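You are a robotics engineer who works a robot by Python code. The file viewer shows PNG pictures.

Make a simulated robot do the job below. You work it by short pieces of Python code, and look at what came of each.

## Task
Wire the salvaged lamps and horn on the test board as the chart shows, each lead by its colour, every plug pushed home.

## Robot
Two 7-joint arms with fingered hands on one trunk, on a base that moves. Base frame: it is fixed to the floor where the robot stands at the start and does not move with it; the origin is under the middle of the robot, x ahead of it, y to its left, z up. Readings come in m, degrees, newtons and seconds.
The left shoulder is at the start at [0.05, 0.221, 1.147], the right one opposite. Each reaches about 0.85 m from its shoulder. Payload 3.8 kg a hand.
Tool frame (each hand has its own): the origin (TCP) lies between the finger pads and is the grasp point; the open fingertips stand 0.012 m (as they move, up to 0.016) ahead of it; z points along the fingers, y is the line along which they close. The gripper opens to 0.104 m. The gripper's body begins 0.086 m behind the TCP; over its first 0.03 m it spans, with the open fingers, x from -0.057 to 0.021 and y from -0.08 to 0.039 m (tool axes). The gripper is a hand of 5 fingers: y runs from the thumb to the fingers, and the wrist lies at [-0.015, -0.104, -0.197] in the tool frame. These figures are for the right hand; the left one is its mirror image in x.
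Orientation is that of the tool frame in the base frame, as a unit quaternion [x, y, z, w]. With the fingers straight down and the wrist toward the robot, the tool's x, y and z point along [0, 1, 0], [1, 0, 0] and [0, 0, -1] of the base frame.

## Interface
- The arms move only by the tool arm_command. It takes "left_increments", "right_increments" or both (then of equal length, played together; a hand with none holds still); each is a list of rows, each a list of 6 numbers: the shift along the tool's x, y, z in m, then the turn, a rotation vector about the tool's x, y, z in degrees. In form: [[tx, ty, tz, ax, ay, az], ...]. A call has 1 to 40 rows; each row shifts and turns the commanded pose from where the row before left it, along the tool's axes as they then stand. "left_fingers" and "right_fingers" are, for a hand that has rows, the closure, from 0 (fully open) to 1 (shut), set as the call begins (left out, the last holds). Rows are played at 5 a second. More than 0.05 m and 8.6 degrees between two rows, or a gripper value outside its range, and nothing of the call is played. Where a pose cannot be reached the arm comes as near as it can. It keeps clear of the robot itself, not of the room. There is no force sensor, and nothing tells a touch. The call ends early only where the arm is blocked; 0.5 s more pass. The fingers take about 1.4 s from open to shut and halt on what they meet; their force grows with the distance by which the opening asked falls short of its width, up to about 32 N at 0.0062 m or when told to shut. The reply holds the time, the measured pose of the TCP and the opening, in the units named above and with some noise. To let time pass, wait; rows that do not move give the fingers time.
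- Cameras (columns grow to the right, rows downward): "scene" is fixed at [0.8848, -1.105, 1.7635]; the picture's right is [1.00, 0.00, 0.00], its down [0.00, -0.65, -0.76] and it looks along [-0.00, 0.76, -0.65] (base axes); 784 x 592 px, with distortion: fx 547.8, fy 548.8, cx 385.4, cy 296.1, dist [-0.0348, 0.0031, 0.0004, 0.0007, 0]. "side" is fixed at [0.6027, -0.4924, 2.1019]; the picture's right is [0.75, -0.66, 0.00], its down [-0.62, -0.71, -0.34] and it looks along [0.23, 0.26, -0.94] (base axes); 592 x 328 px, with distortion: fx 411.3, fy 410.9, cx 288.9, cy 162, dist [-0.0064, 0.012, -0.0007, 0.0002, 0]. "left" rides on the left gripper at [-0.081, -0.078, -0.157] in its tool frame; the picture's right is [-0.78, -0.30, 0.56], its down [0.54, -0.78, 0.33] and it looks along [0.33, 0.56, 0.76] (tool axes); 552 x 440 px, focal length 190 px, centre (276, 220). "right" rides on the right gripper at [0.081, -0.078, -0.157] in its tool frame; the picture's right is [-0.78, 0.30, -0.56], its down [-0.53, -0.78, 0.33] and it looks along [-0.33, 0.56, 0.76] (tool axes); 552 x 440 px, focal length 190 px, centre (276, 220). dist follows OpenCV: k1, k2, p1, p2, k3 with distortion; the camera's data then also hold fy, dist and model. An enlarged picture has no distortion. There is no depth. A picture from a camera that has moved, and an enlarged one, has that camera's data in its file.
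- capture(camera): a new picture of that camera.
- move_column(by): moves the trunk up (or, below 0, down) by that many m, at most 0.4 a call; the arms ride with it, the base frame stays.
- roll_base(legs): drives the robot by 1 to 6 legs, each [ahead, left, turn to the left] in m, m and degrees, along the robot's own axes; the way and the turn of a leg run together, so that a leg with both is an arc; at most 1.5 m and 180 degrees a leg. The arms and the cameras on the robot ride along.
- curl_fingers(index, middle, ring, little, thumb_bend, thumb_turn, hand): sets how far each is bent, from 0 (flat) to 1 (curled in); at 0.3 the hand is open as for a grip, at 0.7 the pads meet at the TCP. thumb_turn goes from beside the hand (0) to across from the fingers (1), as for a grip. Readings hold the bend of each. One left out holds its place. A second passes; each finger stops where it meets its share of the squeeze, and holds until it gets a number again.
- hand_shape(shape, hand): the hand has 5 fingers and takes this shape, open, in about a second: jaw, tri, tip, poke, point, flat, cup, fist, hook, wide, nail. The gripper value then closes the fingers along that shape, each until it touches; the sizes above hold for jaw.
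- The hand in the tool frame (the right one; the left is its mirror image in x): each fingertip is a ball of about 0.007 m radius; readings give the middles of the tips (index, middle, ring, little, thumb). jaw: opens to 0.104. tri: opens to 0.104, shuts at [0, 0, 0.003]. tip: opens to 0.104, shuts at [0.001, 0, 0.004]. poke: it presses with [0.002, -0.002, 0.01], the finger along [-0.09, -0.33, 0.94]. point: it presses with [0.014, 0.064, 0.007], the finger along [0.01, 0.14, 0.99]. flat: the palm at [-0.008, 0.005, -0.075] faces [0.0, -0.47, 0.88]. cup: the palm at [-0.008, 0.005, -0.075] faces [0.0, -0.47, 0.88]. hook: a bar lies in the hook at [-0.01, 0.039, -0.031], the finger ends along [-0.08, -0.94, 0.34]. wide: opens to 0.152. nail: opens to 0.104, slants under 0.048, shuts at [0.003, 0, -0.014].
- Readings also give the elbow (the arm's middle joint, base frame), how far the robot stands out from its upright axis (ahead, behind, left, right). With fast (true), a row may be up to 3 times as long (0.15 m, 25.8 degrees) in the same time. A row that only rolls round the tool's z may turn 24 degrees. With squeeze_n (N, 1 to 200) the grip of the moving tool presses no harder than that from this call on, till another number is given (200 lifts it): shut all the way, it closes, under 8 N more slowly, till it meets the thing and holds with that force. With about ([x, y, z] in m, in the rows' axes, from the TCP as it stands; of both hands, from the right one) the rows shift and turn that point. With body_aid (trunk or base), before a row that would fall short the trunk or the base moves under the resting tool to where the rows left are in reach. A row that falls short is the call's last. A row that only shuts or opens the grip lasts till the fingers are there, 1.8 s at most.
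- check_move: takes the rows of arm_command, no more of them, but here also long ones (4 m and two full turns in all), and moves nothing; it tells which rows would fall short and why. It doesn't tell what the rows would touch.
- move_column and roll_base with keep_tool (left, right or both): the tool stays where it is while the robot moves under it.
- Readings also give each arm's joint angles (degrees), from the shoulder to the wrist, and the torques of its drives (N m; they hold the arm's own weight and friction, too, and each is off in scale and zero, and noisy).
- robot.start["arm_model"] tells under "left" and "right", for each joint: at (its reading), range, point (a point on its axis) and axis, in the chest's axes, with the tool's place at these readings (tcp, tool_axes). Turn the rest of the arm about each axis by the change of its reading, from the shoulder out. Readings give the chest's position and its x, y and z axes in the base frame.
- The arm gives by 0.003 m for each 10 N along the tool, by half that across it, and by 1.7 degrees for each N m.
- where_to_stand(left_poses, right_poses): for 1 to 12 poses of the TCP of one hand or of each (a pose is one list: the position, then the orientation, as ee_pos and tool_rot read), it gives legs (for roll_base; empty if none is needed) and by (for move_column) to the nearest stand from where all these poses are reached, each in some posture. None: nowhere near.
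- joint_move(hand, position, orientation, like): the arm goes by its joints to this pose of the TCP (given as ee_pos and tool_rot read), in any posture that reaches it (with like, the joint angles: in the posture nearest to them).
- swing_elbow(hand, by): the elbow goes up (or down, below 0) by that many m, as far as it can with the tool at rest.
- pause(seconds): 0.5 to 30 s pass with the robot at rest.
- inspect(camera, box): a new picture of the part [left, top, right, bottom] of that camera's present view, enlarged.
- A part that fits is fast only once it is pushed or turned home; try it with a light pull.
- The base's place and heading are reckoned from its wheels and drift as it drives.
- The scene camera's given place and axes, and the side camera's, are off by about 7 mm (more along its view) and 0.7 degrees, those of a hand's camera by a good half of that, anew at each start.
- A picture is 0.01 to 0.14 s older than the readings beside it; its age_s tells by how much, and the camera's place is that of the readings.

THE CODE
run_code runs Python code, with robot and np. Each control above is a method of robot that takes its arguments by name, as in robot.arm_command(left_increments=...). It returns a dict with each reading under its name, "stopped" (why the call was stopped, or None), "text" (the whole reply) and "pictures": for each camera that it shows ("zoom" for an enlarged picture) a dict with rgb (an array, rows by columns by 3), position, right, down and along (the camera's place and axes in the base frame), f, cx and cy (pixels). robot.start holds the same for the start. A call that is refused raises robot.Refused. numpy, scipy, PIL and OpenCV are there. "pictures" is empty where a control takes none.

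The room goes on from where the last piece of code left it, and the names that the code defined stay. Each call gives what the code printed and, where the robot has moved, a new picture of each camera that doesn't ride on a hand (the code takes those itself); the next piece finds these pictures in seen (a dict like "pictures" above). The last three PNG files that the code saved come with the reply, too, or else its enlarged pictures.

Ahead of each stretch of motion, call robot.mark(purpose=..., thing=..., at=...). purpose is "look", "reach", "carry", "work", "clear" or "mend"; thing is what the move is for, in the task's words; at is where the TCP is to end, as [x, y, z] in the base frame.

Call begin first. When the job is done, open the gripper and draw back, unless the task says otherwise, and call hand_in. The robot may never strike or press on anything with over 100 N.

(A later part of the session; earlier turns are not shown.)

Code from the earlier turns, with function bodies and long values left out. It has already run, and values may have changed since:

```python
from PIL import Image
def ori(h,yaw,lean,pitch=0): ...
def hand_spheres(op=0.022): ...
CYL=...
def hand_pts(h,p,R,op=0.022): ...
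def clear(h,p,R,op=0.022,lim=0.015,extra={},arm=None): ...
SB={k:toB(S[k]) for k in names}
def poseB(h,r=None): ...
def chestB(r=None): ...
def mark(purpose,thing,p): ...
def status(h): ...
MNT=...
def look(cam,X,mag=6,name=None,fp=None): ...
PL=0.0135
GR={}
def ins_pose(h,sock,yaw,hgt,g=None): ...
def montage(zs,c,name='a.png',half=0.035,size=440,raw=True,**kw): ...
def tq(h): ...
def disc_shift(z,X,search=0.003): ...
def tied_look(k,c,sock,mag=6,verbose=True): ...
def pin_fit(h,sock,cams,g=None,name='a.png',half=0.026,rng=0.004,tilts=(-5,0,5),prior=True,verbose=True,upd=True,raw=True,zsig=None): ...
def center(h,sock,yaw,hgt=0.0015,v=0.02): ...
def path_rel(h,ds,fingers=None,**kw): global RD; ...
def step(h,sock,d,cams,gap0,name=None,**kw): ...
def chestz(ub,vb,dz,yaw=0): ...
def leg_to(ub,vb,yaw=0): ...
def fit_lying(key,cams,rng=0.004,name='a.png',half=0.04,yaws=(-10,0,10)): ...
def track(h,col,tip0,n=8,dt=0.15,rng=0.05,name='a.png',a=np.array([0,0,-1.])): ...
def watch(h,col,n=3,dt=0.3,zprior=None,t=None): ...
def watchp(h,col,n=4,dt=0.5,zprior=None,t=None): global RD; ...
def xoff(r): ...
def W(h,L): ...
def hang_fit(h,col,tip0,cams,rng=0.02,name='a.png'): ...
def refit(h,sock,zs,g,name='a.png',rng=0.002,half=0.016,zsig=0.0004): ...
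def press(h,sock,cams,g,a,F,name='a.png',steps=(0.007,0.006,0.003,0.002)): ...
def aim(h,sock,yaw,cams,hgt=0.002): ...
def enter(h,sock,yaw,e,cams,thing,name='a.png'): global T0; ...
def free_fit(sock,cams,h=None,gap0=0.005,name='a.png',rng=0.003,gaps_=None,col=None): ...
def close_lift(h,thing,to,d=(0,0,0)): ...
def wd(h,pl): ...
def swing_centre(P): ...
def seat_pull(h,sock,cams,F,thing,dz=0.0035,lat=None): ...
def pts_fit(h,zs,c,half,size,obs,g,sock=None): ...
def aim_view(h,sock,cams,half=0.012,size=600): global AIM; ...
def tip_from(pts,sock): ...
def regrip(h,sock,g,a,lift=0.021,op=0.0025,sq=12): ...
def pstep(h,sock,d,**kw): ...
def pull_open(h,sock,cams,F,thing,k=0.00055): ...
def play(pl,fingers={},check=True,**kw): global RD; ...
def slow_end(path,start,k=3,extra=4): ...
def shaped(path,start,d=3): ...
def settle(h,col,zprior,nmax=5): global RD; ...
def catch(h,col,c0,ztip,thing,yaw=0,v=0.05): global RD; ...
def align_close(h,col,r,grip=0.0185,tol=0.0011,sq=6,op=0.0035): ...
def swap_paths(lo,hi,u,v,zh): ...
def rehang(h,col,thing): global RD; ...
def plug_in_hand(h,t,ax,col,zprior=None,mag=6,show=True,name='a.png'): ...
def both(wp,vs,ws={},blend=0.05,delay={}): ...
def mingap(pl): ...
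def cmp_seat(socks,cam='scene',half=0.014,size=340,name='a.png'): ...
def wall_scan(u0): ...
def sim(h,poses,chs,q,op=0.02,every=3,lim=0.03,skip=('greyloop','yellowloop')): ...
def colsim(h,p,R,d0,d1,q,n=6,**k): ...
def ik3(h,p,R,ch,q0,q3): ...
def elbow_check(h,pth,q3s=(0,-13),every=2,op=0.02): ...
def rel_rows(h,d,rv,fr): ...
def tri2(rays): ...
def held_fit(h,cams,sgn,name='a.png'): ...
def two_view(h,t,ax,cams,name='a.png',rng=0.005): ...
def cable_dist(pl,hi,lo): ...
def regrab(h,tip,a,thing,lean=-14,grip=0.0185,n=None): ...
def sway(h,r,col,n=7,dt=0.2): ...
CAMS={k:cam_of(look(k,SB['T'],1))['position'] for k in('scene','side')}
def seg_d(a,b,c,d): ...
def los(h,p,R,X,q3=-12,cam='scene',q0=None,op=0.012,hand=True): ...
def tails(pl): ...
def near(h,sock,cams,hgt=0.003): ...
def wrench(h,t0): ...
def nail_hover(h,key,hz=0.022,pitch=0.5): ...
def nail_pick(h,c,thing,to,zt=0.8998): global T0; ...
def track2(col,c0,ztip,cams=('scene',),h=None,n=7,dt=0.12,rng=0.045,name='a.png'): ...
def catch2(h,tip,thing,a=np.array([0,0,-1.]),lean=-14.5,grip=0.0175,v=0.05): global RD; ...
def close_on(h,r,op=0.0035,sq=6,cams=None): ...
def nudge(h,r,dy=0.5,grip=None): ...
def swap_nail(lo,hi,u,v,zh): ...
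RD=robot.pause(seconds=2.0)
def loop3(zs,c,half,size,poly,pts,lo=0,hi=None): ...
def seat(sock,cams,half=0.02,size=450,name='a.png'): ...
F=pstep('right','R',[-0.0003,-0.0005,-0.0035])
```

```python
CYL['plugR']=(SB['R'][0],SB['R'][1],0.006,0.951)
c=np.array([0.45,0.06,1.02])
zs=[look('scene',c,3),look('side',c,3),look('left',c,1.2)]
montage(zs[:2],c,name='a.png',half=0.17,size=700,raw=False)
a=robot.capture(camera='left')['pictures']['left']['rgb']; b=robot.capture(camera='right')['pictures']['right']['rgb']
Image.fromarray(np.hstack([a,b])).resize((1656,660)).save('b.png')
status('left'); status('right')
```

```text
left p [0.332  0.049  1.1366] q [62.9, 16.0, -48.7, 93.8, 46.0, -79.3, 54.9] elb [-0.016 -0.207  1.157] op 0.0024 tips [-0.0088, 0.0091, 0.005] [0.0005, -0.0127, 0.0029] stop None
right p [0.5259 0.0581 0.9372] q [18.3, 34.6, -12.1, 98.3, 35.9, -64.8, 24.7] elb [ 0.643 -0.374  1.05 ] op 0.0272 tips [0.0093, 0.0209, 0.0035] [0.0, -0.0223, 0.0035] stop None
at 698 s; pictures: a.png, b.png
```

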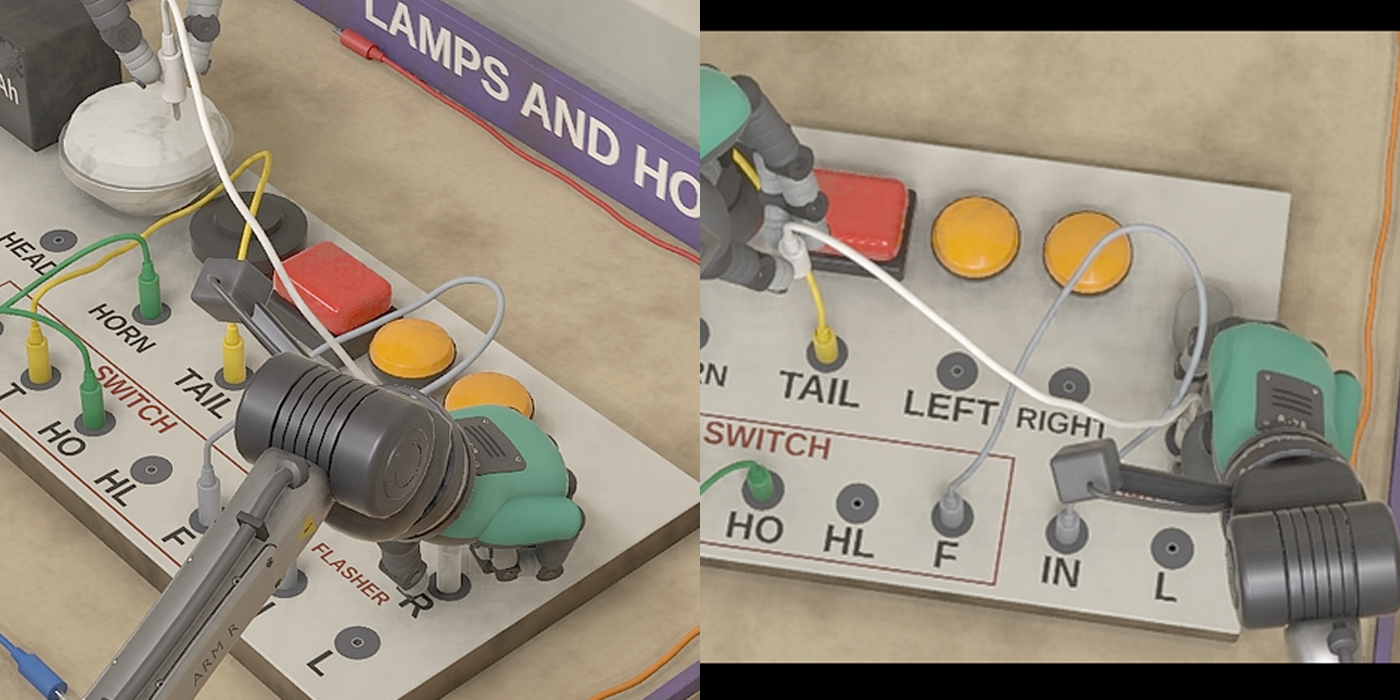

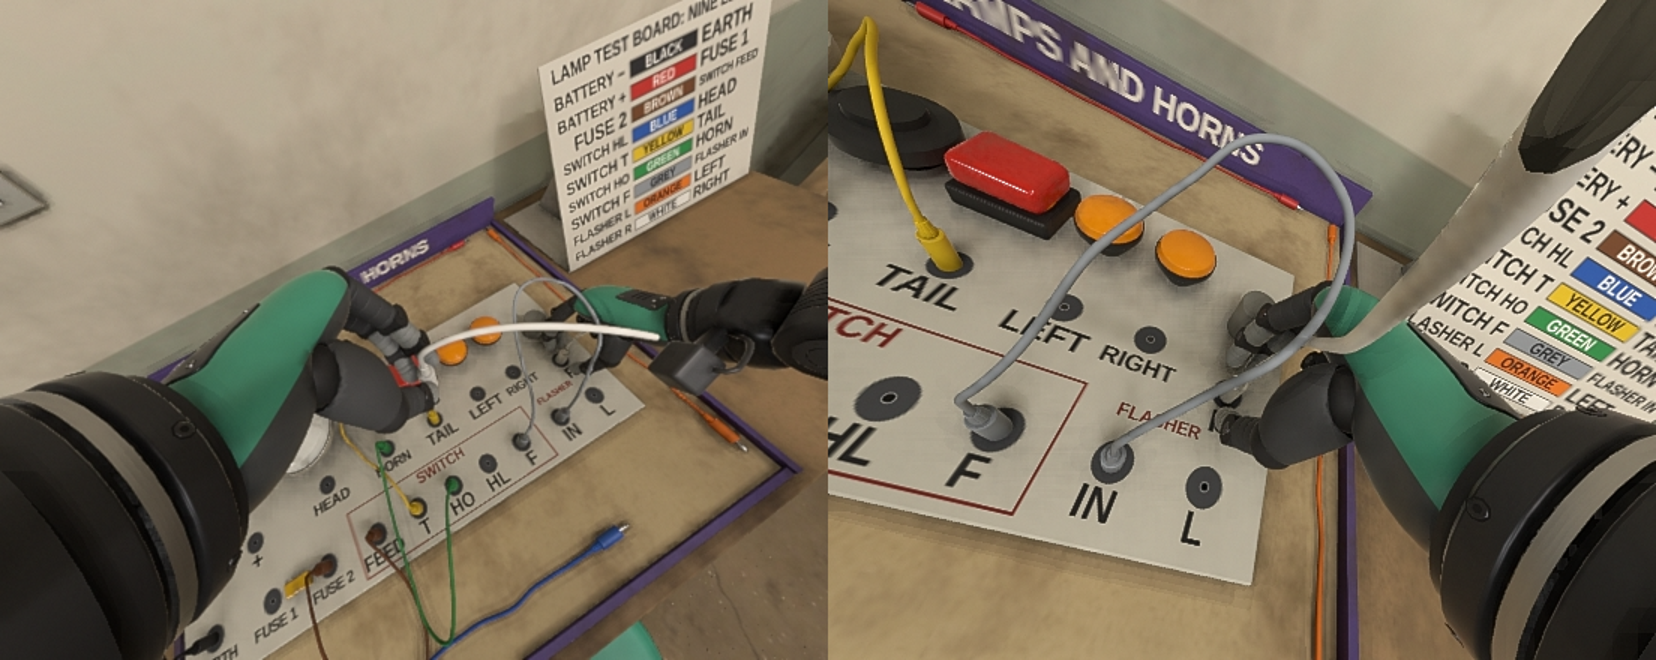

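```python
print(CAMS); print(MNT)
X=SB['RIGHT']
for yaw in (-10,-20,-30,-40):
    p,R=ins_pose('left','RIGHT',yaw,-PL); q,e,P=ik3('left',p,R,chestB(),RD['left_joint angles'],-45)
    print(yaw,p.round(3),q.round(0),round(e,4),wd('left',[(p,R)])[1],clear('left',p,R,0.012,lim=0.02,arm=P))
```

```text
{'scene': array([ 1.1448, -0.5313,  1.7715]), 'side': array([ 0.4889, -0.3445,  2.1029])}
{'right': (array([ 0.081, -0.078, -0.157]), array([[-0.7756, -0.5357, -0.3338],
       [ 0.2969, -0.7763,  0.556 ],
       [-0.557 ,  0.3321,  0.7612]])), 'left': (array([-0.081, -0.078, -0.157]), array([[-0.7756,  0.5357,  0.3338],
       [-0.2969, -0.7763,  0.556 ],
       [ 0.557 ,  0.3321,  0.7612]]))}
-10 [0.457 0.079 0.936] [ 49. -19. -45.  51.   4. -59.  44.] 0.0 [0.586] [(8, 'mid', 'indR'), (11, 'idxtip', 'board'), (11, 'thtip', 'board'), (16, 'ring', 'indL'), (18, 'idx', 'indR'), (19, 'lit', 'indL'), (19, 'ring', 'indR')]
-20 [0.457 0.08  0.936] [ 51. -17. -45.  50.  14. -56.  31.] 0.0 [0.588] [(6, 'mid', 'indR'), (11, 'idxtip', 'board'), (11, 'thtip', 'board'), (13, 'ring', 'indR'), (15, 'lit', 'indL'), (16, 'ring', 'indL'), (18, 'idx', 'indR')]
-30 [0.457 0.08  0.936] [ 53. -16. -45.  47.  26. -53.  17.] 0.0 [0.594] [(5, 'mid', 'indR'), (8, 'ring', 'indR'), (11, 'idxtip', 'board'), (11, 'thtip', 'board'), (14, 'lit', 'indL'), (18, 'ring', 'indL'), (20, 'idx', 'indR')]
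-40 [0.457 0.08  0.936] [ 57. -16. -45.  40.  39. -52.   1.] 0.0 [0.603] [(5, 'mid', 'indR'), (5, 'ring', 'indR'), (11, 'idxtip', 'board'), (11, 'thtip', 'board'), (14, 'lit', 'indL'), (15, 'lit', 'indR')]
at 698 s; pictures: none, as the robot has not moved
```

```python
YL=-15; pL,RL=ins_pose('left','RIGHT',YL,0.003); HL_=np.vstack(list(hand_pts('left',pL,RL,0.008).values()))
def vis(o,X,H):
    e_=o-X; t=np.clip((H[:,:3]-X)@e_/(e_@e_),0,1); return (np.linalg.norm(H[:,:3]-X-t[:,None]*e_,axis=1)-H[:,3]).min()
def rate_watch(h,p,R,X,Hother,op=0.028):
    o=p+R@MNT[h][0]; M=R@MNT[h][1]; d=M.T@(X-o); px=190*d[:2]/d[2]
    Hs=np.vstack(list(hand_pts(h,p,R,op).values())); Hs2=np.vstack([v for k,v in hand_pts(h,p,R,op).items() if k not in('cam',)])
    Hs2=Hs2[np.linalg.norm(Hs2[:,:3]-o,axis=1)>0.05]
    g=(np.linalg.norm(Hs[:,None,:3]-Hother[None,:,:3],axis=2)-Hs[:,None,3]-Hother[None,:,3]).min()
    v=o-X; return dict(px=px.round(0),dist=round(np.linalg.norm(v),3),az=round(np.degrees(np.arctan2(v[1],v[0]))),el=round(np.degrees(np.arcsin(v[2]/np.linalg.norm(v)))),vo=round(vis(o,X,Hother)*1e3),vs=round(vis(o,X,Hs2)*1e3),gap=round(g*1e3))
print(hand_spheres(0.02).keys())
v=CAMS['scene']-X; print('scene az',np.degrees(np.arctan2(v[1],v[0])),'el',np.degrees(np.arcsin(v[2]/np.linalg.norm(v))),vis(CAMS['scene'],X,HL_))
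res=[]
for u in (0.58,0.62,0.66):
  for v in (0.0,0.05,0.10,0.14):
    for z in (1.0,1.04,1.08):
      for yaw in (-20,0,20,40):
        for lean in (-30,-15,0,15):
            p=np.array([u,v,z]); R=ori('right',yaw,lean); r=rate_watch('right',p,R,X,HL_)
            if abs(r['px'][0])<200 and abs(r['px'][1])<160 and r['vo']>6 and r['vs']>8 and r['gap']>35 and r['dist']<0.3:
                l=los('right',p,R,X,op=0.028); c=clear('right',p,R,0.028,lim=0.025)
                if l[0]>10 and not c: res.append((u,v,z,yaw,lean,r,l,wd('right',[(p,R)])[1]))
print(len(res))
for r in sorted(res,key=lambda r:r[5]['dist'])[:40]: print(r)
```

```text
dict_keys(['idxtip', 'thtip', 'idx', 'th', 'mid', 'ring', 'lit', 'palm', 'wrist', 'cam'])
scene az -41.71376126956537 el 43.01706580977016 0.01811624787524958
2
(0.62, 0.1, 1.04, -20, 0, {'px': array([-199.,   55.]), 'dist': np.float64(0.289), 'az': -24, 'el': 77, 'vo': 7, 'vs': 53, 'gap': 59}, (25, 0), [0.484])
(0.58, 0.14, 1.04, 20, 0, {'px': array([-147.,   14.]), 'dist': np.float64(0.294), 'az': -30, 'el': 74, 'vo': 7, 'vs': 53, 'gap': 55}, (11, 0), [0.54])
at 698 s; pictures: none, as the robot has not moved
```

```python
res=[]
for u in (0.56,0.60,0.64,0.68):
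  for v in (-0.06,-0.02,0.03,0.08,0.13):
    for z in (0.99,1.03,1.08):
      for yaw in (-30,-10,10,30,50):
        for lean in (-15,0,15,30):
          for pitch in (0,20):
            p=np.array([u,v,z]); R=ori('right',yaw,lean,pitch)
            o=p+R@MNT['right'][0]; d=(R@MNT['right'][1]).T@(X-o)
            if d[2]<=0 or abs(d[0]/d[2])>1.15 or abs(d[1]/d[2])>0.9 or np.linalg.norm(d)>0.31 or vis(o,X,HL_)<0.008: continue
            r=rate_watch('right',p,R,X,HL_)
            if r['vs']>8 and r['gap']>30:
                c=clear('right',p,R,0.028,lim=0.025)
                if not c: res.append((u,v,z,yaw,lean,pitch,r,los('right',p,R,X,op=0.028),wd('right',[(p,R)])[1]))
print(len(res))
for r in [r for r in sorted(res,key=lambda r:r[6]['dist']) if r[7][0]>3][:40]: print(r)
```

```text
229
(0.6, -0.06, 0.99, -30, 15, 20, {'px': array([-210.,  -97.]), 'dist': np.float64(0.251), 'az': -97, 'el': 43, 'vo': 11, 'vs': 53, 'gap': 40}, (4, 4), [0.32])
(0.64, 0.13, 0.99, 50, 30, 20, {'px': array([-141., -124.]), 'dist': np.float64(0.253), 'az': -38, 'el': 33, 'vo': 22, 'vs': 53, 'gap': 115}, (21, 4), [0.512])
(0.56, 0.03, 0.99, 30, 30, 20, {'px': array([-79., -41.]), 'dist': np.float64(0.258), 'az': -83, 'el': 32, 'vo': 17, 'vs': 53, 'gap': 36}, (4, 4), [0.367])
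(0.6, 0.13, 0.99, 30, 0, 20, {'px': array([-151.,  -16.]), 'dist': np.float64(0.258), 'az': -37, 'el': 50, 'vo': 16, 'vs': 53, 'gap': 62}, (5, 4), [0.53])
(0.6, -0.06, 0.99, -10, 30, 20, {'px': array([-145., -135.]), 'dist': np.float64(0.26), 'az': -96, 'el': 32, 'vo': 16, 'vs': 53, 'gap': 60}, (9, 4), [0.312])
(0.6, 0.13, 0.99, 10, -15, 20, {'px': array([-164.,   37.]), 'dist': np.float64(0.261), 'az': -34, 'el': 54, 'vo': 15, 'vs': 53, 'gap': 53}, (21, 0), [0.521])
(0.56, 0.13, 0.99, 50, 0, 20, {'px': array([-103.,   -4.]), 'dist': np.float64(0.262), 'az': -33, 'el': 49, 'vo': 17, 'vs': 53, 'gap': 70}, (6, 0), [0.567])
(0.56, 0.13, 0.99, 30, -15, 20, {'px': array([-112.,   30.]), 'dist': np.float64(0.263), 'az': -32, 'el': 53, 'vo': 15, 'vs': 53, 'gap': 65}, (16, 0), [0.559])
(0.56, -0.06, 0.99, -10, 30, 20, {'px': array([-110.,  -98.]), 'dist': np.float64(0.266), 'az': -106, 'el': 31, 'vo': 16, 'vs': 53, 'gap': 41}, (16, 4), [0.314])
(0.6, 0.08, 0.99, 30, 0, 20, {'px': array([-107.,  -23.]), 'dist': np.float64(0.281), 'az': -48, 'el': 44, 'vo': 17, 'vs': 53, 'gap': 76}, (4, 2), [0.487])
(0.68, 0.13, 0.99, 50, 30, 20, {'px': array([-149., -161.]), 'dist': np.float64(0.281), 'az': -33, 'el': 29, 'vo': 24, 'vs': 53, 'gap': 151}, (47, 4), [0.531])
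(0.64, 0.08, 0.99, 50, 30, 20, {'px': array([-99., -97.]), 'dist': np.float64(0.283), 'az': -48, 'el': 29, 'vo': 23, 'vs': 53, 'gap': 119}, (9, 2), [0.471])
(0.64, 0.13, 0.99, 50, 15, 20, {'px': array([-131.,  -83.]), 'dist': np.float64(0.284), 'az': -31, 'el': 37, 'vo': 22, 'vs': 53, 'gap': 129}, (20, 4), [0.553])
(0.6, 0.08, 0.99, 50, 15, 20, {'px': array([-85., -44.]), 'dist': np.float64(0.285), 'az': -47, 'el': 37, 'vo': 20, 'vs': 53, 'gap': 100}, (11, 2), [0.492])
(0.6, 0.13, 0.99, 50, 0, 20, {'px': array([-110.,  -29.]), 'dist': np.float64(0.286), 'az': -27, 'el': 43, 'vo': 20, 'vs': 53, 'gap': 108}, (21, 0), [0.583])
(0.6, -0.06, 0.99, -30, 0, 20, {'px': array([-179.,  -51.]), 'dist': np.float64(0.287), 'az': -88, 'el': 43, 'vo': 11, 'vs': 53, 'gap': 65}, (6, 4), [0.299])
(0.6, 0.08, 1.03, 50, 30, 0, {'px': array([-82., -80.]), 'dist': np.float64(0.287), 'az': -57, 'el': 47, 'vo': 14, 'vs': 53, 'gap': 57}, (5, 0), [0.447])
(0.56, -0.06, 0.99, -30, 0, 20, {'px': array([-134.,  -40.]), 'dist': np.float64(0.289), 'az': -99, 'el': 43, 'vo': 11, 'vs': 53, 'gap': 52}, (19, 4), [0.296])
(0.6, 0.03, 1.03, 30, 30, 0, {'px': array([-82., -87.]), 'dist': np.float64(0.289), 'az': -75, 'el': 47, 'vo': 11, 'vs': 53, 'gap': 32}, (7, 4), [0.386])
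(0.6, 0.08, 1.08, 30, 30, 20, {'px': array([-191.,  -43.]), 'dist': np.float64(0.29), 'az': -69, 'el': 52, 'vo': 10, 'vs': 53, 'gap': 35}, (17, 2), [0.396])
(0.6, -0.06, 0.99, -10, 15, 20, {'px': array([-135.,  -91.]), 'dist': np.float64(0.291), 'az': -89, 'el': 36, 'vo': 15, 'vs': 53, 'gap': 70}, (8, 4), [0.297])
(0.68, 0.08, 0.99, 10, 0, 0, {'px': array([-195.,  -83.]), 'dist': np.float64(0.293), 'az': -30, 'el': 52, 'vo': 16, 'vs': 53, 'gap': 80}, (8, 0), [0.514])
(0.56, -0.06, 0.99, -10, 15, 20, {'px': array([-102.,  -67.]), 'dist': np.float64(0.294), 'az': -99, 'el': 36, 'vo': 14, 'vs': 53, 'gap': 44}, (16, 4), [0.293])
(0.64, -0.06, 0.99, -10, 15, 20, {'px': array([-176., -121.]), 'dist': np.float64(0.294), 'az': -80, 'el': 36, 'vo': 16, 'vs': 53, 'gap': 94}, (13, 4), [0.307])
(0.68, 0.08, 0.99, 30, 15, 20, {'px': array([-162., -113.]), 'dist': np.float64(0.294), 'az': -42, 'el': 36, 'vo': 21, 'vs': 53, 'gap': 121}, (14, 4), [0.484])
(0.68, 0.03, 0.99, 30, 30, 20, {'px': array([-129., -147.]), 'dist': np.float64(0.295), 'az': -56, 'el': 28, 'vo': 22, 'vs': 53, 'gap': 132}, (15, 4), [0.411])
(0.56, 0.08, 1.03, 50, 15, 0, {'px': array([-72., -30.]), 'dist': np.float64(0.296), 'az': -59, 'el': 56, 'vo': 9, 'vs': 53, 'gap': 36}, (10, 0), [0.478])
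(0.56, -0.06, 0.99, 10, 30, 0, {'px': array([-36., -95.]), 'dist': np.float64(0.298), 'az': -98, 'el': 35, 'vo': 15, 'vs': 53, 'gap': 34}, (5, 4), [0.314])
(0.56, 0.08, 0.99, 50, -15, 20, {'px': array([-52.,  10.]), 'dist': np.float64(0.298), 'az': -33, 'el': 45, 'vo': 19, 'vs': 46, 'gap': 66}, (9, 4), [0.573])
(0.64, -0.02, 0.99, -30, -15, 20, {'px': array([-202.,    1.]), 'dist': np.float64(0.299), 'az': -67, 'el': 45, 'vo': 13, 'vs': 53, 'gap': 62}, (17, 4), [0.343])
(0.64, -0.02, 0.99, -10, 0, 20, {'px': array([-170.,  -59.]), 'dist': np.float64(0.299), 'az': -69, 'el': 41, 'vo': 15, 'vs': 53, 'gap': 76}, (9, 4), [0.349])
(0.64, 0.03, 1.03, 30, 30, 0, {'px': array([ -93., -122.]), 'dist': np.float64(0.299), 'az': -65, 'el': 45, 'vo': 14, 'vs': 53, 'gap': 66}, (4, 2), [0.398])
(0.56, 0.13, 1.03, 50, 0, 0, {'px': array([-94., -12.]), 'dist': np.float64(0.3), 'az': -30, 'el': 65, 'vo': 11, 'vs': 53, 'gap': 65}, (9, 0), [0.572])
(0.68, 0.08, 0.99, 50, 30, 0, {'px': array([ -61., -155.]), 'dist': np.float64(0.3), 'az': -42, 'el': 35, 'vo': 21, 'vs': 53, 'gap': 129}, (10, 2), [0.486])
(0.6, 0.13, 1.08, 50, 30, 0, {'px': array([-145.,  -85.]), 'dist': np.float64(0.303), 'az': -47, 'el': 59, 'vo': 10, 'vs': 53, 'gap': 48}, (15, 0), [0.49])
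(0.68, 0.13, 1.03, 50, 30, 20, {'px': array([-176., -141.]), 'dist': np.float64(0.303), 'az': -33, 'el': 36, 'vo': 22, 'vs': 53, 'gap': 140}, (22, 4), [0.521])
(0.6, -0.06, 0.99, 10, 30, 20, {'px': array([ -92., -103.]), 'dist': np.float64(0.304), 'az': -87, 'el': 27, 'vo': 19, 'vs': 53, 'gap': 69}, (15, 4), [0.293])
(0.64, -0.02, 0.99, 10, 15, 20, {'px': array([-126.,  -94.]), 'dist': np.float64(0.304), 'az': -70, 'el': 34, 'vo': 18, 'vs': 53, 'gap': 101}, (4, 4), [0.35])
(0.56, -0.06, 0.99, 10, 30, 20, {'px': array([-73., -73.]), 'dist': np.float64(0.305), 'az': -96, 'el': 27, 'vo': 19, 'vs': 53, 'gap': 49}, (19, 4), [0.288])
(0.64, 0.08, 0.99, 10, -15, 0, {'px': array([-136.,  -24.]), 'dist': np.float64(0.305), 'az': -28, 'el': 54, 'vo': 16, 'vs': 53, 'gap': 91}, (16, 0), [0.528])
at 698 s; pictures: none, as the robot has not moved
```

```python
res=[]
for u in (0.56,0.59,0.62,0.65,0.68):
  for v in (0.11,0.14,0.17,0.20):
    for z in (1.0,1.03,1.06,1.1):
      for yaw in (-20,0,20,40):
        for lean in (-30,-15,0,15):
          for pitch in (-10,0,10):
            p=np.array([u,v,z]); R=ori('right',yaw,lean,pitch)
            o=p+R@MNT['right'][0]; d=(R@MNT['right'][1]).T@(X-o); vv=o-X
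            if d[2]<=0 or abs(d[0]/d[2])>1.25 or abs(d[1]/d[2])>1.0 or np.linalg.norm(d)>0.32 or vis(o,X,HL_)<0.008 or np.degrees(np.arctan2(vv[1],vv[0]))<-12: continue
            w_=wd('right',[(p,R)])[1]
            if w_[0]>0.605: continue
            r=rate_watch('right',p,R,X,HL_)
            if r['vs']>8 and r['gap']>30:
                c=clear('right',p,R,0.028,lim=0.025)
                if not c: res.append((u,v,z,yaw,lean,pitch,r,los('right',p,R,X,op=0.028),w_))
print(len(res))
for r in [r for r in sorted(res,key=lambda r:-r[6]['az'])][:25]: print(r)
o=pL+RL@MNT['left'][0]-X; print('own',np.degrees(np.arctan2(o[1],o[0])),np.degrees(np.arcsin(o[2]/np.linalg.norm(o))),np.linalg.norm(o))
```

```text
19
(0.65, 0.11, 1.0, -20, -15, -10, {'px': array([-191.,   62.]), 'dist': np.float64(0.303), 'az': 0, 'el': 63, 'vo': 10, 'vs': 53, 'gap': 113}, (-17, 0), [0.539])
(0.68, 0.11, 1.0, -20, -15, -10, {'px': array([-225.,   61.]), 'dist': np.float64(0.318), 'az': 0, 'el': 58, 'vo': 12, 'vs': 53, 'gap': 135}, (-4, 0), [0.551])
(0.56, 0.11, 1.0, 20, -30, -10, {'px': array([-70.,  23.]), 'dist': np.float64(0.3), 'az': -5, 'el': 65, 'vo': 10, 'vs': 52, 'gap': 76}, (-19, 0), [0.595])
(0.56, 0.2, 1.06, 40, 0, 10, {'px': array([-189.,   34.]), 'dist': np.float64(0.305), 'az': -6, 'el': 70, 'vo': 8, 'vs': 53, 'gap': 92}, (31, 0), [0.603])
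(0.62, 0.11, 1.0, -20, -30, -10, {'px': array([-127.,   77.]), 'dist': np.float64(0.313), 'az': -6, 'el': 61, 'vo': 12, 'vs': 53, 'gap': 117}, (1, 0), [0.53])
(0.65, 0.11, 1.0, 0, -15, -10, {'px': array([-170.,    4.]), 'dist': np.float64(0.31), 'az': -6, 'el': 60, 'vo': 12, 'vs': 53, 'gap': 115}, (-12, 0), [0.566])
(0.59, 0.11, 1.0, -20, -30, -10, {'px': array([-103.,   76.]), 'dist': np.float64(0.299), 'az': -7, 'el': 66, 'vo': 10, 'vs': 53, 'gap': 96}, (-16, 0), [0.518])
(0.59, 0.11, 1.0, 0, -30, -10, {'px': array([-98.,  41.]), 'dist': np.float64(0.307), 'az': -7, 'el': 63, 'vo': 11, 'vs': 53, 'gap': 109}, (-7, 0), [0.561])
(0.56, 0.11, 1.0, 0, -30, -10, {'px': array([-79.,  48.]), 'dist': np.float64(0.294), 'az': -8, 'el': 68, 'vo': 9, 'vs': 53, 'gap': 82}, (-20, 0), [0.55])
(0.59, 0.14, 1.0, -20, -30, 0, {'px': array([-122.,  116.]), 'dist': np.float64(0.285), 'az': -8, 'el': 67, 'vo': 10, 'vs': 53, 'gap': 81}, (-16, 0), [0.52])
(0.59, 0.14, 1.03, -20, -30, 0, {'px': array([-111.,  117.]), 'dist': np.float64(0.313), 'az': -8, 'el': 69, 'vo': 9, 'vs': 53, 'gap': 96}, (-24, 0), [0.514])
(0.62, 0.11, 1.0, 0, -15, -10, {'px': array([-145.,   15.]), 'dist': np.float64(0.296), 'az': -8, 'el': 65, 'vo': 10, 'vs': 53, 'gap': 93}, (-25, 0), [0.555])
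(0.56, 0.14, 1.0, 0, -30, 0, {'px': array([-99.,  80.]), 'dist': np.float64(0.284), 'az': -9, 'el': 67, 'vo': 9, 'vs': 53, 'gap': 80}, (-15, 0), [0.553])
(0.56, 0.14, 1.03, 0, -30, 0, {'px': array([-92.,  84.]), 'dist': np.float64(0.312), 'az': -9, 'el': 69, 'vo': 9, 'vs': 53, 'gap': 82}, (-27, 0), [0.547])
(0.59, 0.11, 1.0, 0, -15, -10, {'px': array([-122.,   25.]), 'dist': np.float64(0.285), 'az': -10, 'el': 71, 'vo': 8, 'vs': 53, 'gap': 75}, (-16, 0), [0.544])
(0.59, 0.2, 1.0, 40, 15, 0, {'px': array([-223.,  -64.]), 'dist': np.float64(0.235), 'az': -10, 'el': 67, 'vo': 10, 'vs': 53, 'gap': 51}, (19, 0), [0.592])
(0.59, 0.2, 1.03, 40, 15, 0, {'px': array([-222.,  -51.]), 'dist': np.float64(0.262), 'az': -10, 'el': 70, 'vo': 9, 'vs': 53, 'gap': 58}, (29, 0), [0.588])
(0.65, 0.11, 1.0, 0, 0, -10, {'px': array([-208.,  -26.]), 'dist': np.float64(0.277), 'az': -10, 'el': 66, 'vo': 10, 'vs': 53, 'gap': 73}, (-17, 0), [0.548])
(0.65, 0.11, 1.03, 0, 0, -10, {'px': array([-196.,  -18.]), 'dist': np.float64(0.305), 'az': -10, 'el': 69, 'vo': 9, 'vs': 53, 'gap': 88}, (-6, 0), [0.545])
own -75.92425346910453 64.17918643659773 0.22624746984326544
at 698 s; pictures: none, as the robot has not moved
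```

```python
pr,Rr=poseB('right')
for cand in [((0.61,0.19,1.04),(38,12,0)),((0.62,0.18,1.04),(35,10,0)),((0.60,0.19,1.04),(40,12,0))]:
    p,R=np.array(cand[0]),ori('right',*cand[1]); print(cand,rate_watch('right',p,R,X,HL_),los('right',p,R,X,op=0.028),wd('right',[(p,R)])[1],clear('right',p,R,0.028,lim=0.04))
pI,RI=ins_pose('left','RIGHT',YL,0.012)
wp={'right':[(pr+[0.001,0,0.04],Rr),(np.array([0.565,0.075,1.02]),ori('right',8,5)),(np.array([0.60,0.19,1.04]),ori('right',40,12))],
    'left':[(np.array([0.385,0.068,1.07]),ori('left',-12,-12)),(pI+[-0.055,-0.003,0.022],RI),(pI,RI)]}
pl=both(wp,{'right':0.10,'left':0.085},blend=0.035,delay={'left':2})
pl['left']=slow_end(pl['left'],poseB('left'),3,2); pl['right']=pl['right']+[pl['right'][-1]]*2
print(len(pl['left'])); mingap(pl)
for h in pl: print(h,[ (p.round(3).tolist(),clear(h,p,R,0.012 if h=='left' else 0.028,lim=0.015)[:2]) for p,R in pl[h][::2]])
print(wd('left',pl['left'])[1]); print(wd('right',pl['right'])[1])
```

```text
((0.61, 0.19, 1.04), (38, 12, 0)) {'px': array([-211.,  -54.]), 'dist': np.float64(0.285), 'az': -10, 'el': 67, 'vo': 10, 'vs': 53, 'gap': 76} (21, 0) [0.589] [(14, 'palm', 'chart'), (23, 'lit', 'chart'), (32, 'ring', 'chart'), (38, 'thtip', 'chart'), (40, 'th', 'chart')]
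((0.62, 0.18, 1.04), (35, 10, 0)) {'px': array([-205.,  -53.]), 'dist': np.float64(0.292), 'az': -12, 'el': 66, 'vo': 11, 'vs': 53, 'gap': 80} (12, 0) [0.584] [(5, 'palm', 'chart'), (11, 'lit', 'chart'), (21, 'ring', 'chart'), (35, 'thtip', 'chart'), (37, 'mid', 'chart'), (38, 'th', 'chart')]
((0.6, 0.19, 1.04), (40, 12, 0)) {'px': array([-202.,  -49.]), 'dist': np.float64(0.283), 'az': -12, 'el': 68, 'vo': 10, 'vs': 53, 'gap': 71} (24, 0) [0.589] [(23, 'palm', 'chart'), (33, 'lit', 'chart')]
20
min gap 0.062 dist [0.28, 0.26, 0.23, 0.21, 0.2, 0.22, 0.23, 0.21, 0.2, 0.2]
right [([0.526, 0.058, 0.941], [(7, 'idxtip', 'plugR'), (9, 'idx', 'plugR')]), ([0.528, 0.059, 0.968], [(13, 'idxtip', 'plugR'), (14, 'thtip', 'plugR')]), ([0.546, 0.066, 0.998], []), ([0.566, 0.083, 1.02], []), ([0.579, 0.121, 1.028], []), ([0.591, 0.16, 1.035], []), ([0.599, 0.187, 1.039], []), ([0.6, 0.19, 1.04], []), ([0.6, 0.19, 1.04], []), ([0.6, 0.19, 1.04], [])]
left [([0.332, 0.049, 1.137], []), ([0.334, 0.05, 1.134], []), ([0.348, 0.055, 1.116], []), ([0.37, 0.063, 1.088], []), ([0.387, 0.069, 1.058], []), ([0.394, 0.073, 1.023], []), ([0.404, 0.076, 0.989], []), ([0.432, 0.078, 0.971], []), ([0.451, 0.079, 0.964], []), ([0.456, 0.079, 0.962], [])]
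[0.47, 0.47, 0.471, 0.476, 0.484, 0.495, 0.506, 0.516, 0.523, 0.527, 0.531, 0.536, 0.542, 0.551, 0.563, 0.571, 0.576, 0.579, 0.58, 0.58]
[0.452, 0.449, 0.444, 0.444, 0.448, 0.454, 0.465, 0.485, 0.507, 0.53, 0.553, 0.573, 0.585, 0.589, 0.589, 0.589, 0.589, 0.589, 0.589, 0.589]
at 698 s; pictures: none, as the robot has not moved
```

```python
wp['right'][-1]=(np.array([0.59,0.18,1.04]),ori('right',38,10))
p,R=wp['right'][-1]; print(rate_watch('right',p,R,X,HL_),los('right',p,R,X,op=0.028),clear('right',p,R,0.028,lim=0.05))
pl=both(wp,{'right':0.10,'left':0.085},blend=0.035,delay={'left':2})
pl['left']=slow_end(pl['left'],poseB('left'),3,2); mingap({'left':pl['left'],'right':pl['right']+[pl['right'][-1]]*2})
mark('carry','white plug to RIGHT',pI)
ok=play(pl); print(ok); status('left'); status('right')
if ok: tip,a,zs=pin_fit('left','RIGHT',['left','right','scene'],rng=.005,tilts=(-12,-6,0,6,12))
c=np.array([0.47,0.06,1.0]); montage([look('scene',c,3),look('side',c,3)],c,name='b.png',half=0.15,size=600,raw=False)
```

```text
{'px': array([-185.,  -31.]), 'dist': np.float64(0.283), 'az': -16, 'el': 70, 'vo': 9, 'vs': 53, 'gap': 63} (23, 0) [(32, 'palm', 'chart'), (41, 'lit', 'chart')]
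min gap 0.059 dist [0.28, 0.26, 0.23, 0.21, 0.2, 0.21, 0.22, 0.2, 0.19, 0.18]
True
left p [0.4574 0.0798 0.96  ] q [69.7, -7.2, -80.2, 54.1, 39.4, -53.7, 58.5] elb [ 0.105 -0.202  1.179] op 0.0025 tips [-0.0088, 0.0091, 0.005] [0.0005, -0.0127, 0.0029] stop None
right p [0.5907 0.1794 1.0396] q [60.1, 30.4, -25.1, 54.9, 54.3, -71.1, -41.2] elb [ 0.624 -0.238  1.167] op 0.0271 tips [0.0093, 0.0209, 0.0035] [0.0, -0.0223, 0.0035] stop None
left [-1.  -0.4] 60; right [-0.5  0.6] 71; fit n [19, 13, 9] inl 0.98
left tip [ 9.2 -1.2 34. ] axis [0.348 0.007 0.937] tilt 20.4 at tips xy [-2.2 -1.4] grip from front 19.1 | board tip [0.4551 0.0806 0.9248] axis [-0.145  0.085 -0.986]
  pin - socket (mm) [-4.24  0.86 10.14] lean (u,v) [ 8.3 -4.9]
at 702 s; pictures: scene, side, a.png, b.png
```

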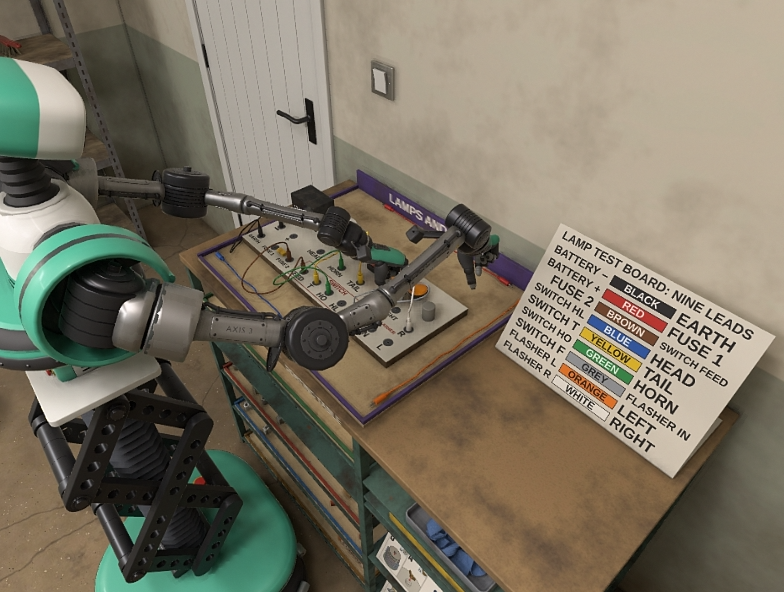

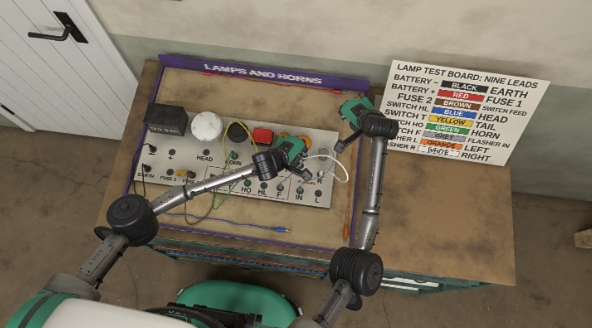

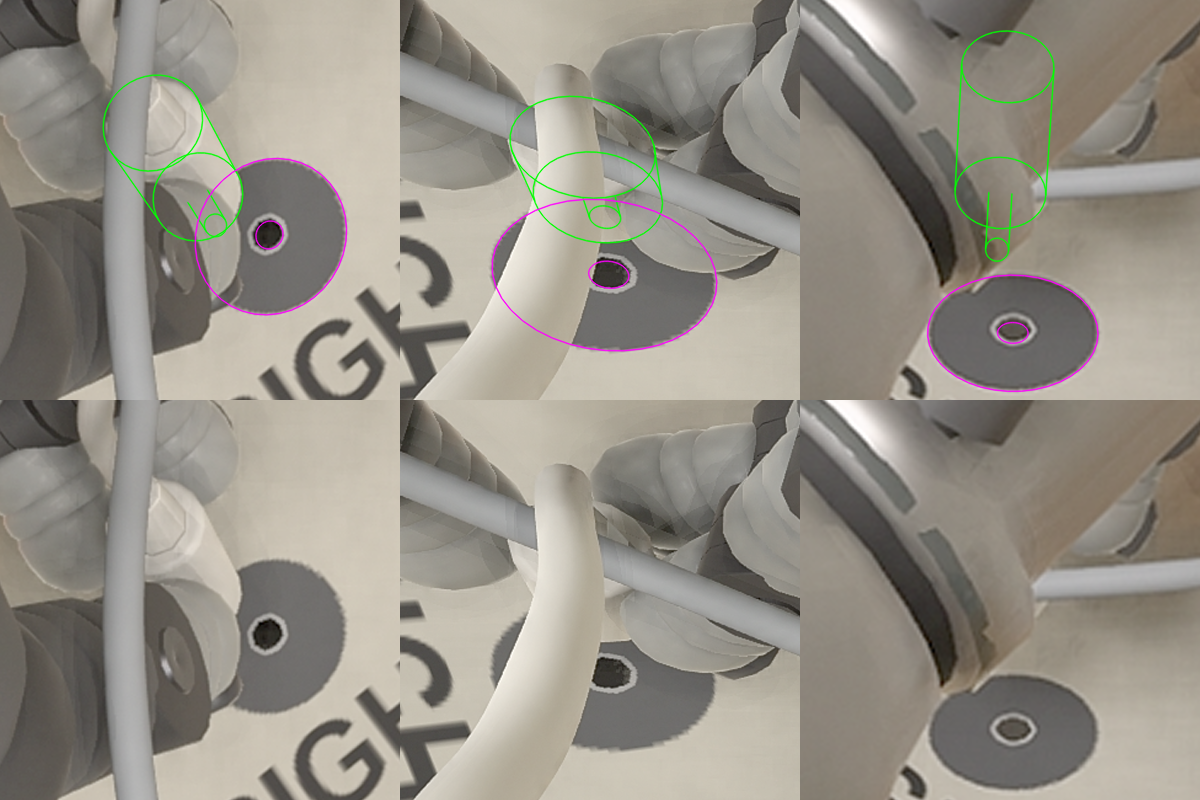

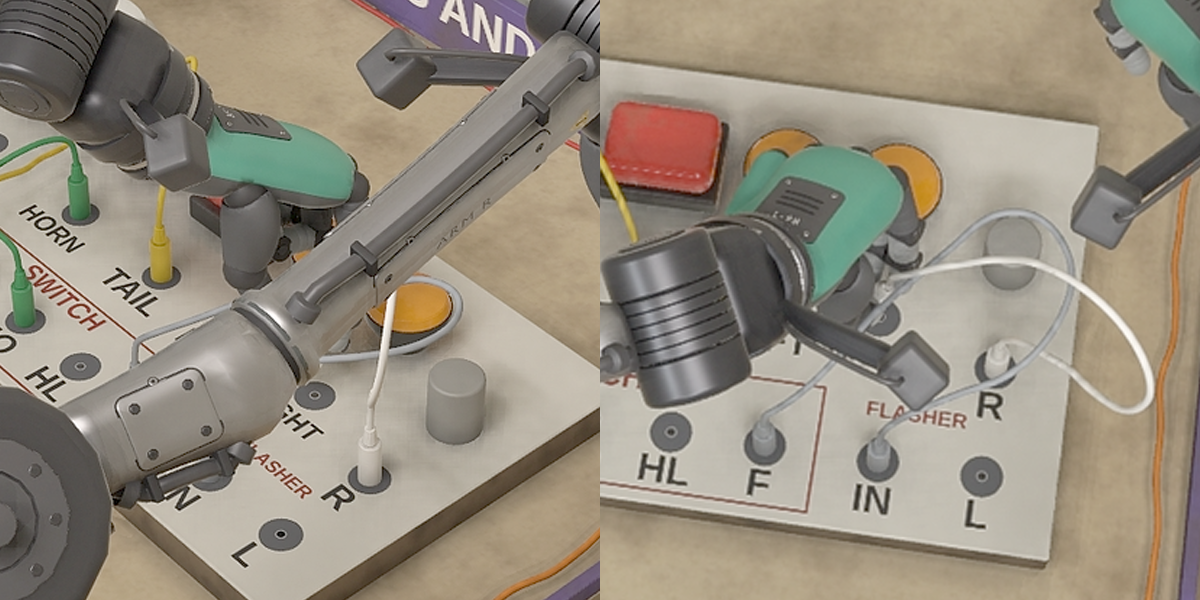

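```python
p,R=poseB('right')
for q3 in (-25,-15,-8,0,8):
    q,e,P=ik3('right',p,R,chestB(),RD['right_joint angles'],q3)
    print(q3,q.round(0),P[3].round(3),[los('right',p,R,X+[0,0,d],q3=q3,q0=RD['right_joint angles'],op=0.028) for d in (0,0.02,0.05)],clear('right',p,R,0.028,lim=0.08,arm=P)[:4])
print(GR['left'])
```

```text
-25 [ 60.  30. -25.  55.  54. -71. -41.] [ 0.621 -0.237  1.167] [(16, 0), (8, 0), (-5, 0)] [(31, 'palm', 'chart'), (41, 'lit', 'chart'), (50, 'ring', 'chart'), (56, 'wrist', 'chart')]
-15 [ 58.  26. -15.  55.  46. -75. -44.] [ 0.604 -0.233  1.156] [(20, 0), (11, 0), (-2, 0)] [(31, 'palm', 'chart'), (41, 'lit', 'chart'), (50, 'ring', 'chart'), (56, 'wrist', 'chart')]
-8 [ 58.  22.  -8.  55.  40. -77. -47.] [ 0.59  -0.229  1.151] [(24, 0), (15, 0), (2, 0)] [(31, 'palm', 'chart'), (41, 'lit', 'chart'), (50, 'ring', 'chart'), (56, 'wrist', 'chart')]
0 [ 57.  18.   0.  55.  32. -79. -50.] [ 0.573 -0.225  1.146] [(30, 0), (21, 0), (7, 0)] [(31, 'palm', 'chart'), (41, 'lit', 'chart'), (50, 'ring', 'chart'), (56, 'wrist', 'chart')]
8 [ 58.  13.   8.  55.  24. -81. -54.] [ 0.555 -0.22   1.144] [(37, 0), (28, 0), (13, 0)] [(31, 'palm', 'chart'), (41, 'lit', 'chart'), (50, 'ring', 'chart'), (56, 'wrist', 'chart')]
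(array([ 0.0092, -0.0012,  0.034 ]), array([0.3481, 0.0075, 0.9374]))
at 702 s; pictures: none, as the robot has not moved
```

```python
c=np.array([0.50,0.06,0.99]); zs=[look('side',c,3),look('right',c,1.3),look('left',c,1.3)]
montage(zs,c,name='a.png',half=0.12,size=500,raw=False)
montage([look('left',X+[0,0,0.03],4),look('right',X+[0,0,0.03],4)],X+[0,0,0.03],name='b.png',half=0.04,size=700,raw=False)
```

```text
at 702 s; pictures: a.png, b.png
```

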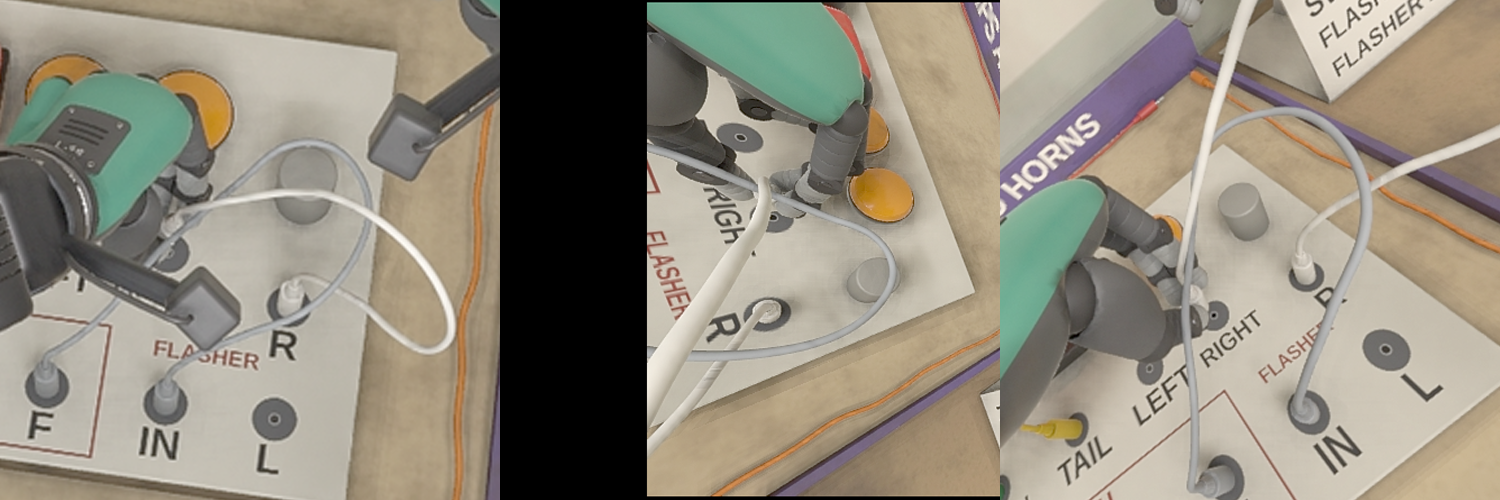

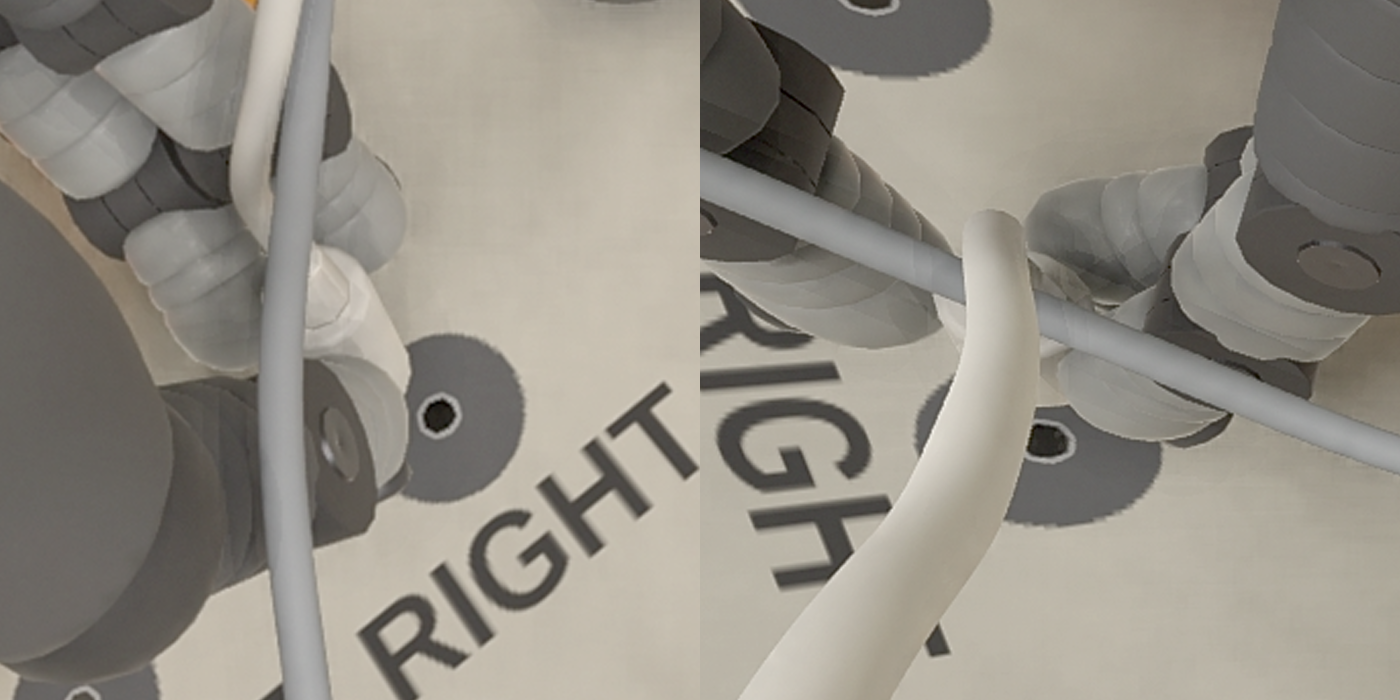

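```python
Wp=[(178,218),(200,207),(240,197),(290,192),(340,197),(380,222),(420,262),(445,300),(452,330),(440,350),(420,350),(390,335),(360,310),(325,285),(305,280),(292,290)]
Gp=[(47,362),(75,335),(125,298),(165,250),(200,210),(240,175),(280,150),(315,142),(350,160),(368,195),(362,245),(335,285),(290,315),(240,335),(190,360),(168,380)]
w1=loop3([zs[0],zs[2]],c,0.12,500,Wp,[(185,220),(198,170),(215,100),(245,10)],0,8); w2=loop3([zs[0],zs[2]],c,0.12,500,Wp,[(495,135),(420,165),(350,195),(305,235)],9,None)
g1=loop3([zs[0],zs[2]],c,0.12,500,Gp,[(190,400),(187,300),(200,180),(235,125),(290,112)],0,9); g2=loop3([zs[0],zs[2]],c,0.12,500,Gp,[(340,135),(368,200),(350,280),(315,350)],7,None)
```

```text
(185, 220) [0.485 0.069 1.027] 0.1
(198, 170) [0.499 0.066 1.046] 0.0
(215, 100) [0.513 0.062 1.067] 0.1
(245, 10) [0.524 0.055 1.086] 0.0
(495, 135) [0.566 0.015 1.031] 0.1
(420, 165) [0.555 0.026 1.022] 0.1
(350, 195) [0.539 0.039 1.011] 0.1
(305, 235) [0.528 0.056 0.972] 0.7
(190, 400) [0.442 0.02  1.001] 0.0
(187, 300) [0.463 0.054 1.001] 0.1
(200, 180) [0.507 0.109 0.999] 0.0
(235, 125) [0.535 0.105 1.017] 0.1
(290, 112) [ 0.43  -0.077  1.195] 6.2
(340, 135) [0.549 0.053 1.026] 0.0
(368, 200) [0.53  0.023 1.032] 0.0
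(350, 280) [0.51  0.011 1.025] 0.1
(315, 350) [0.49  0.008 0.995] 0.1
at 702 s; pictures: none, as the robot has not moved
```

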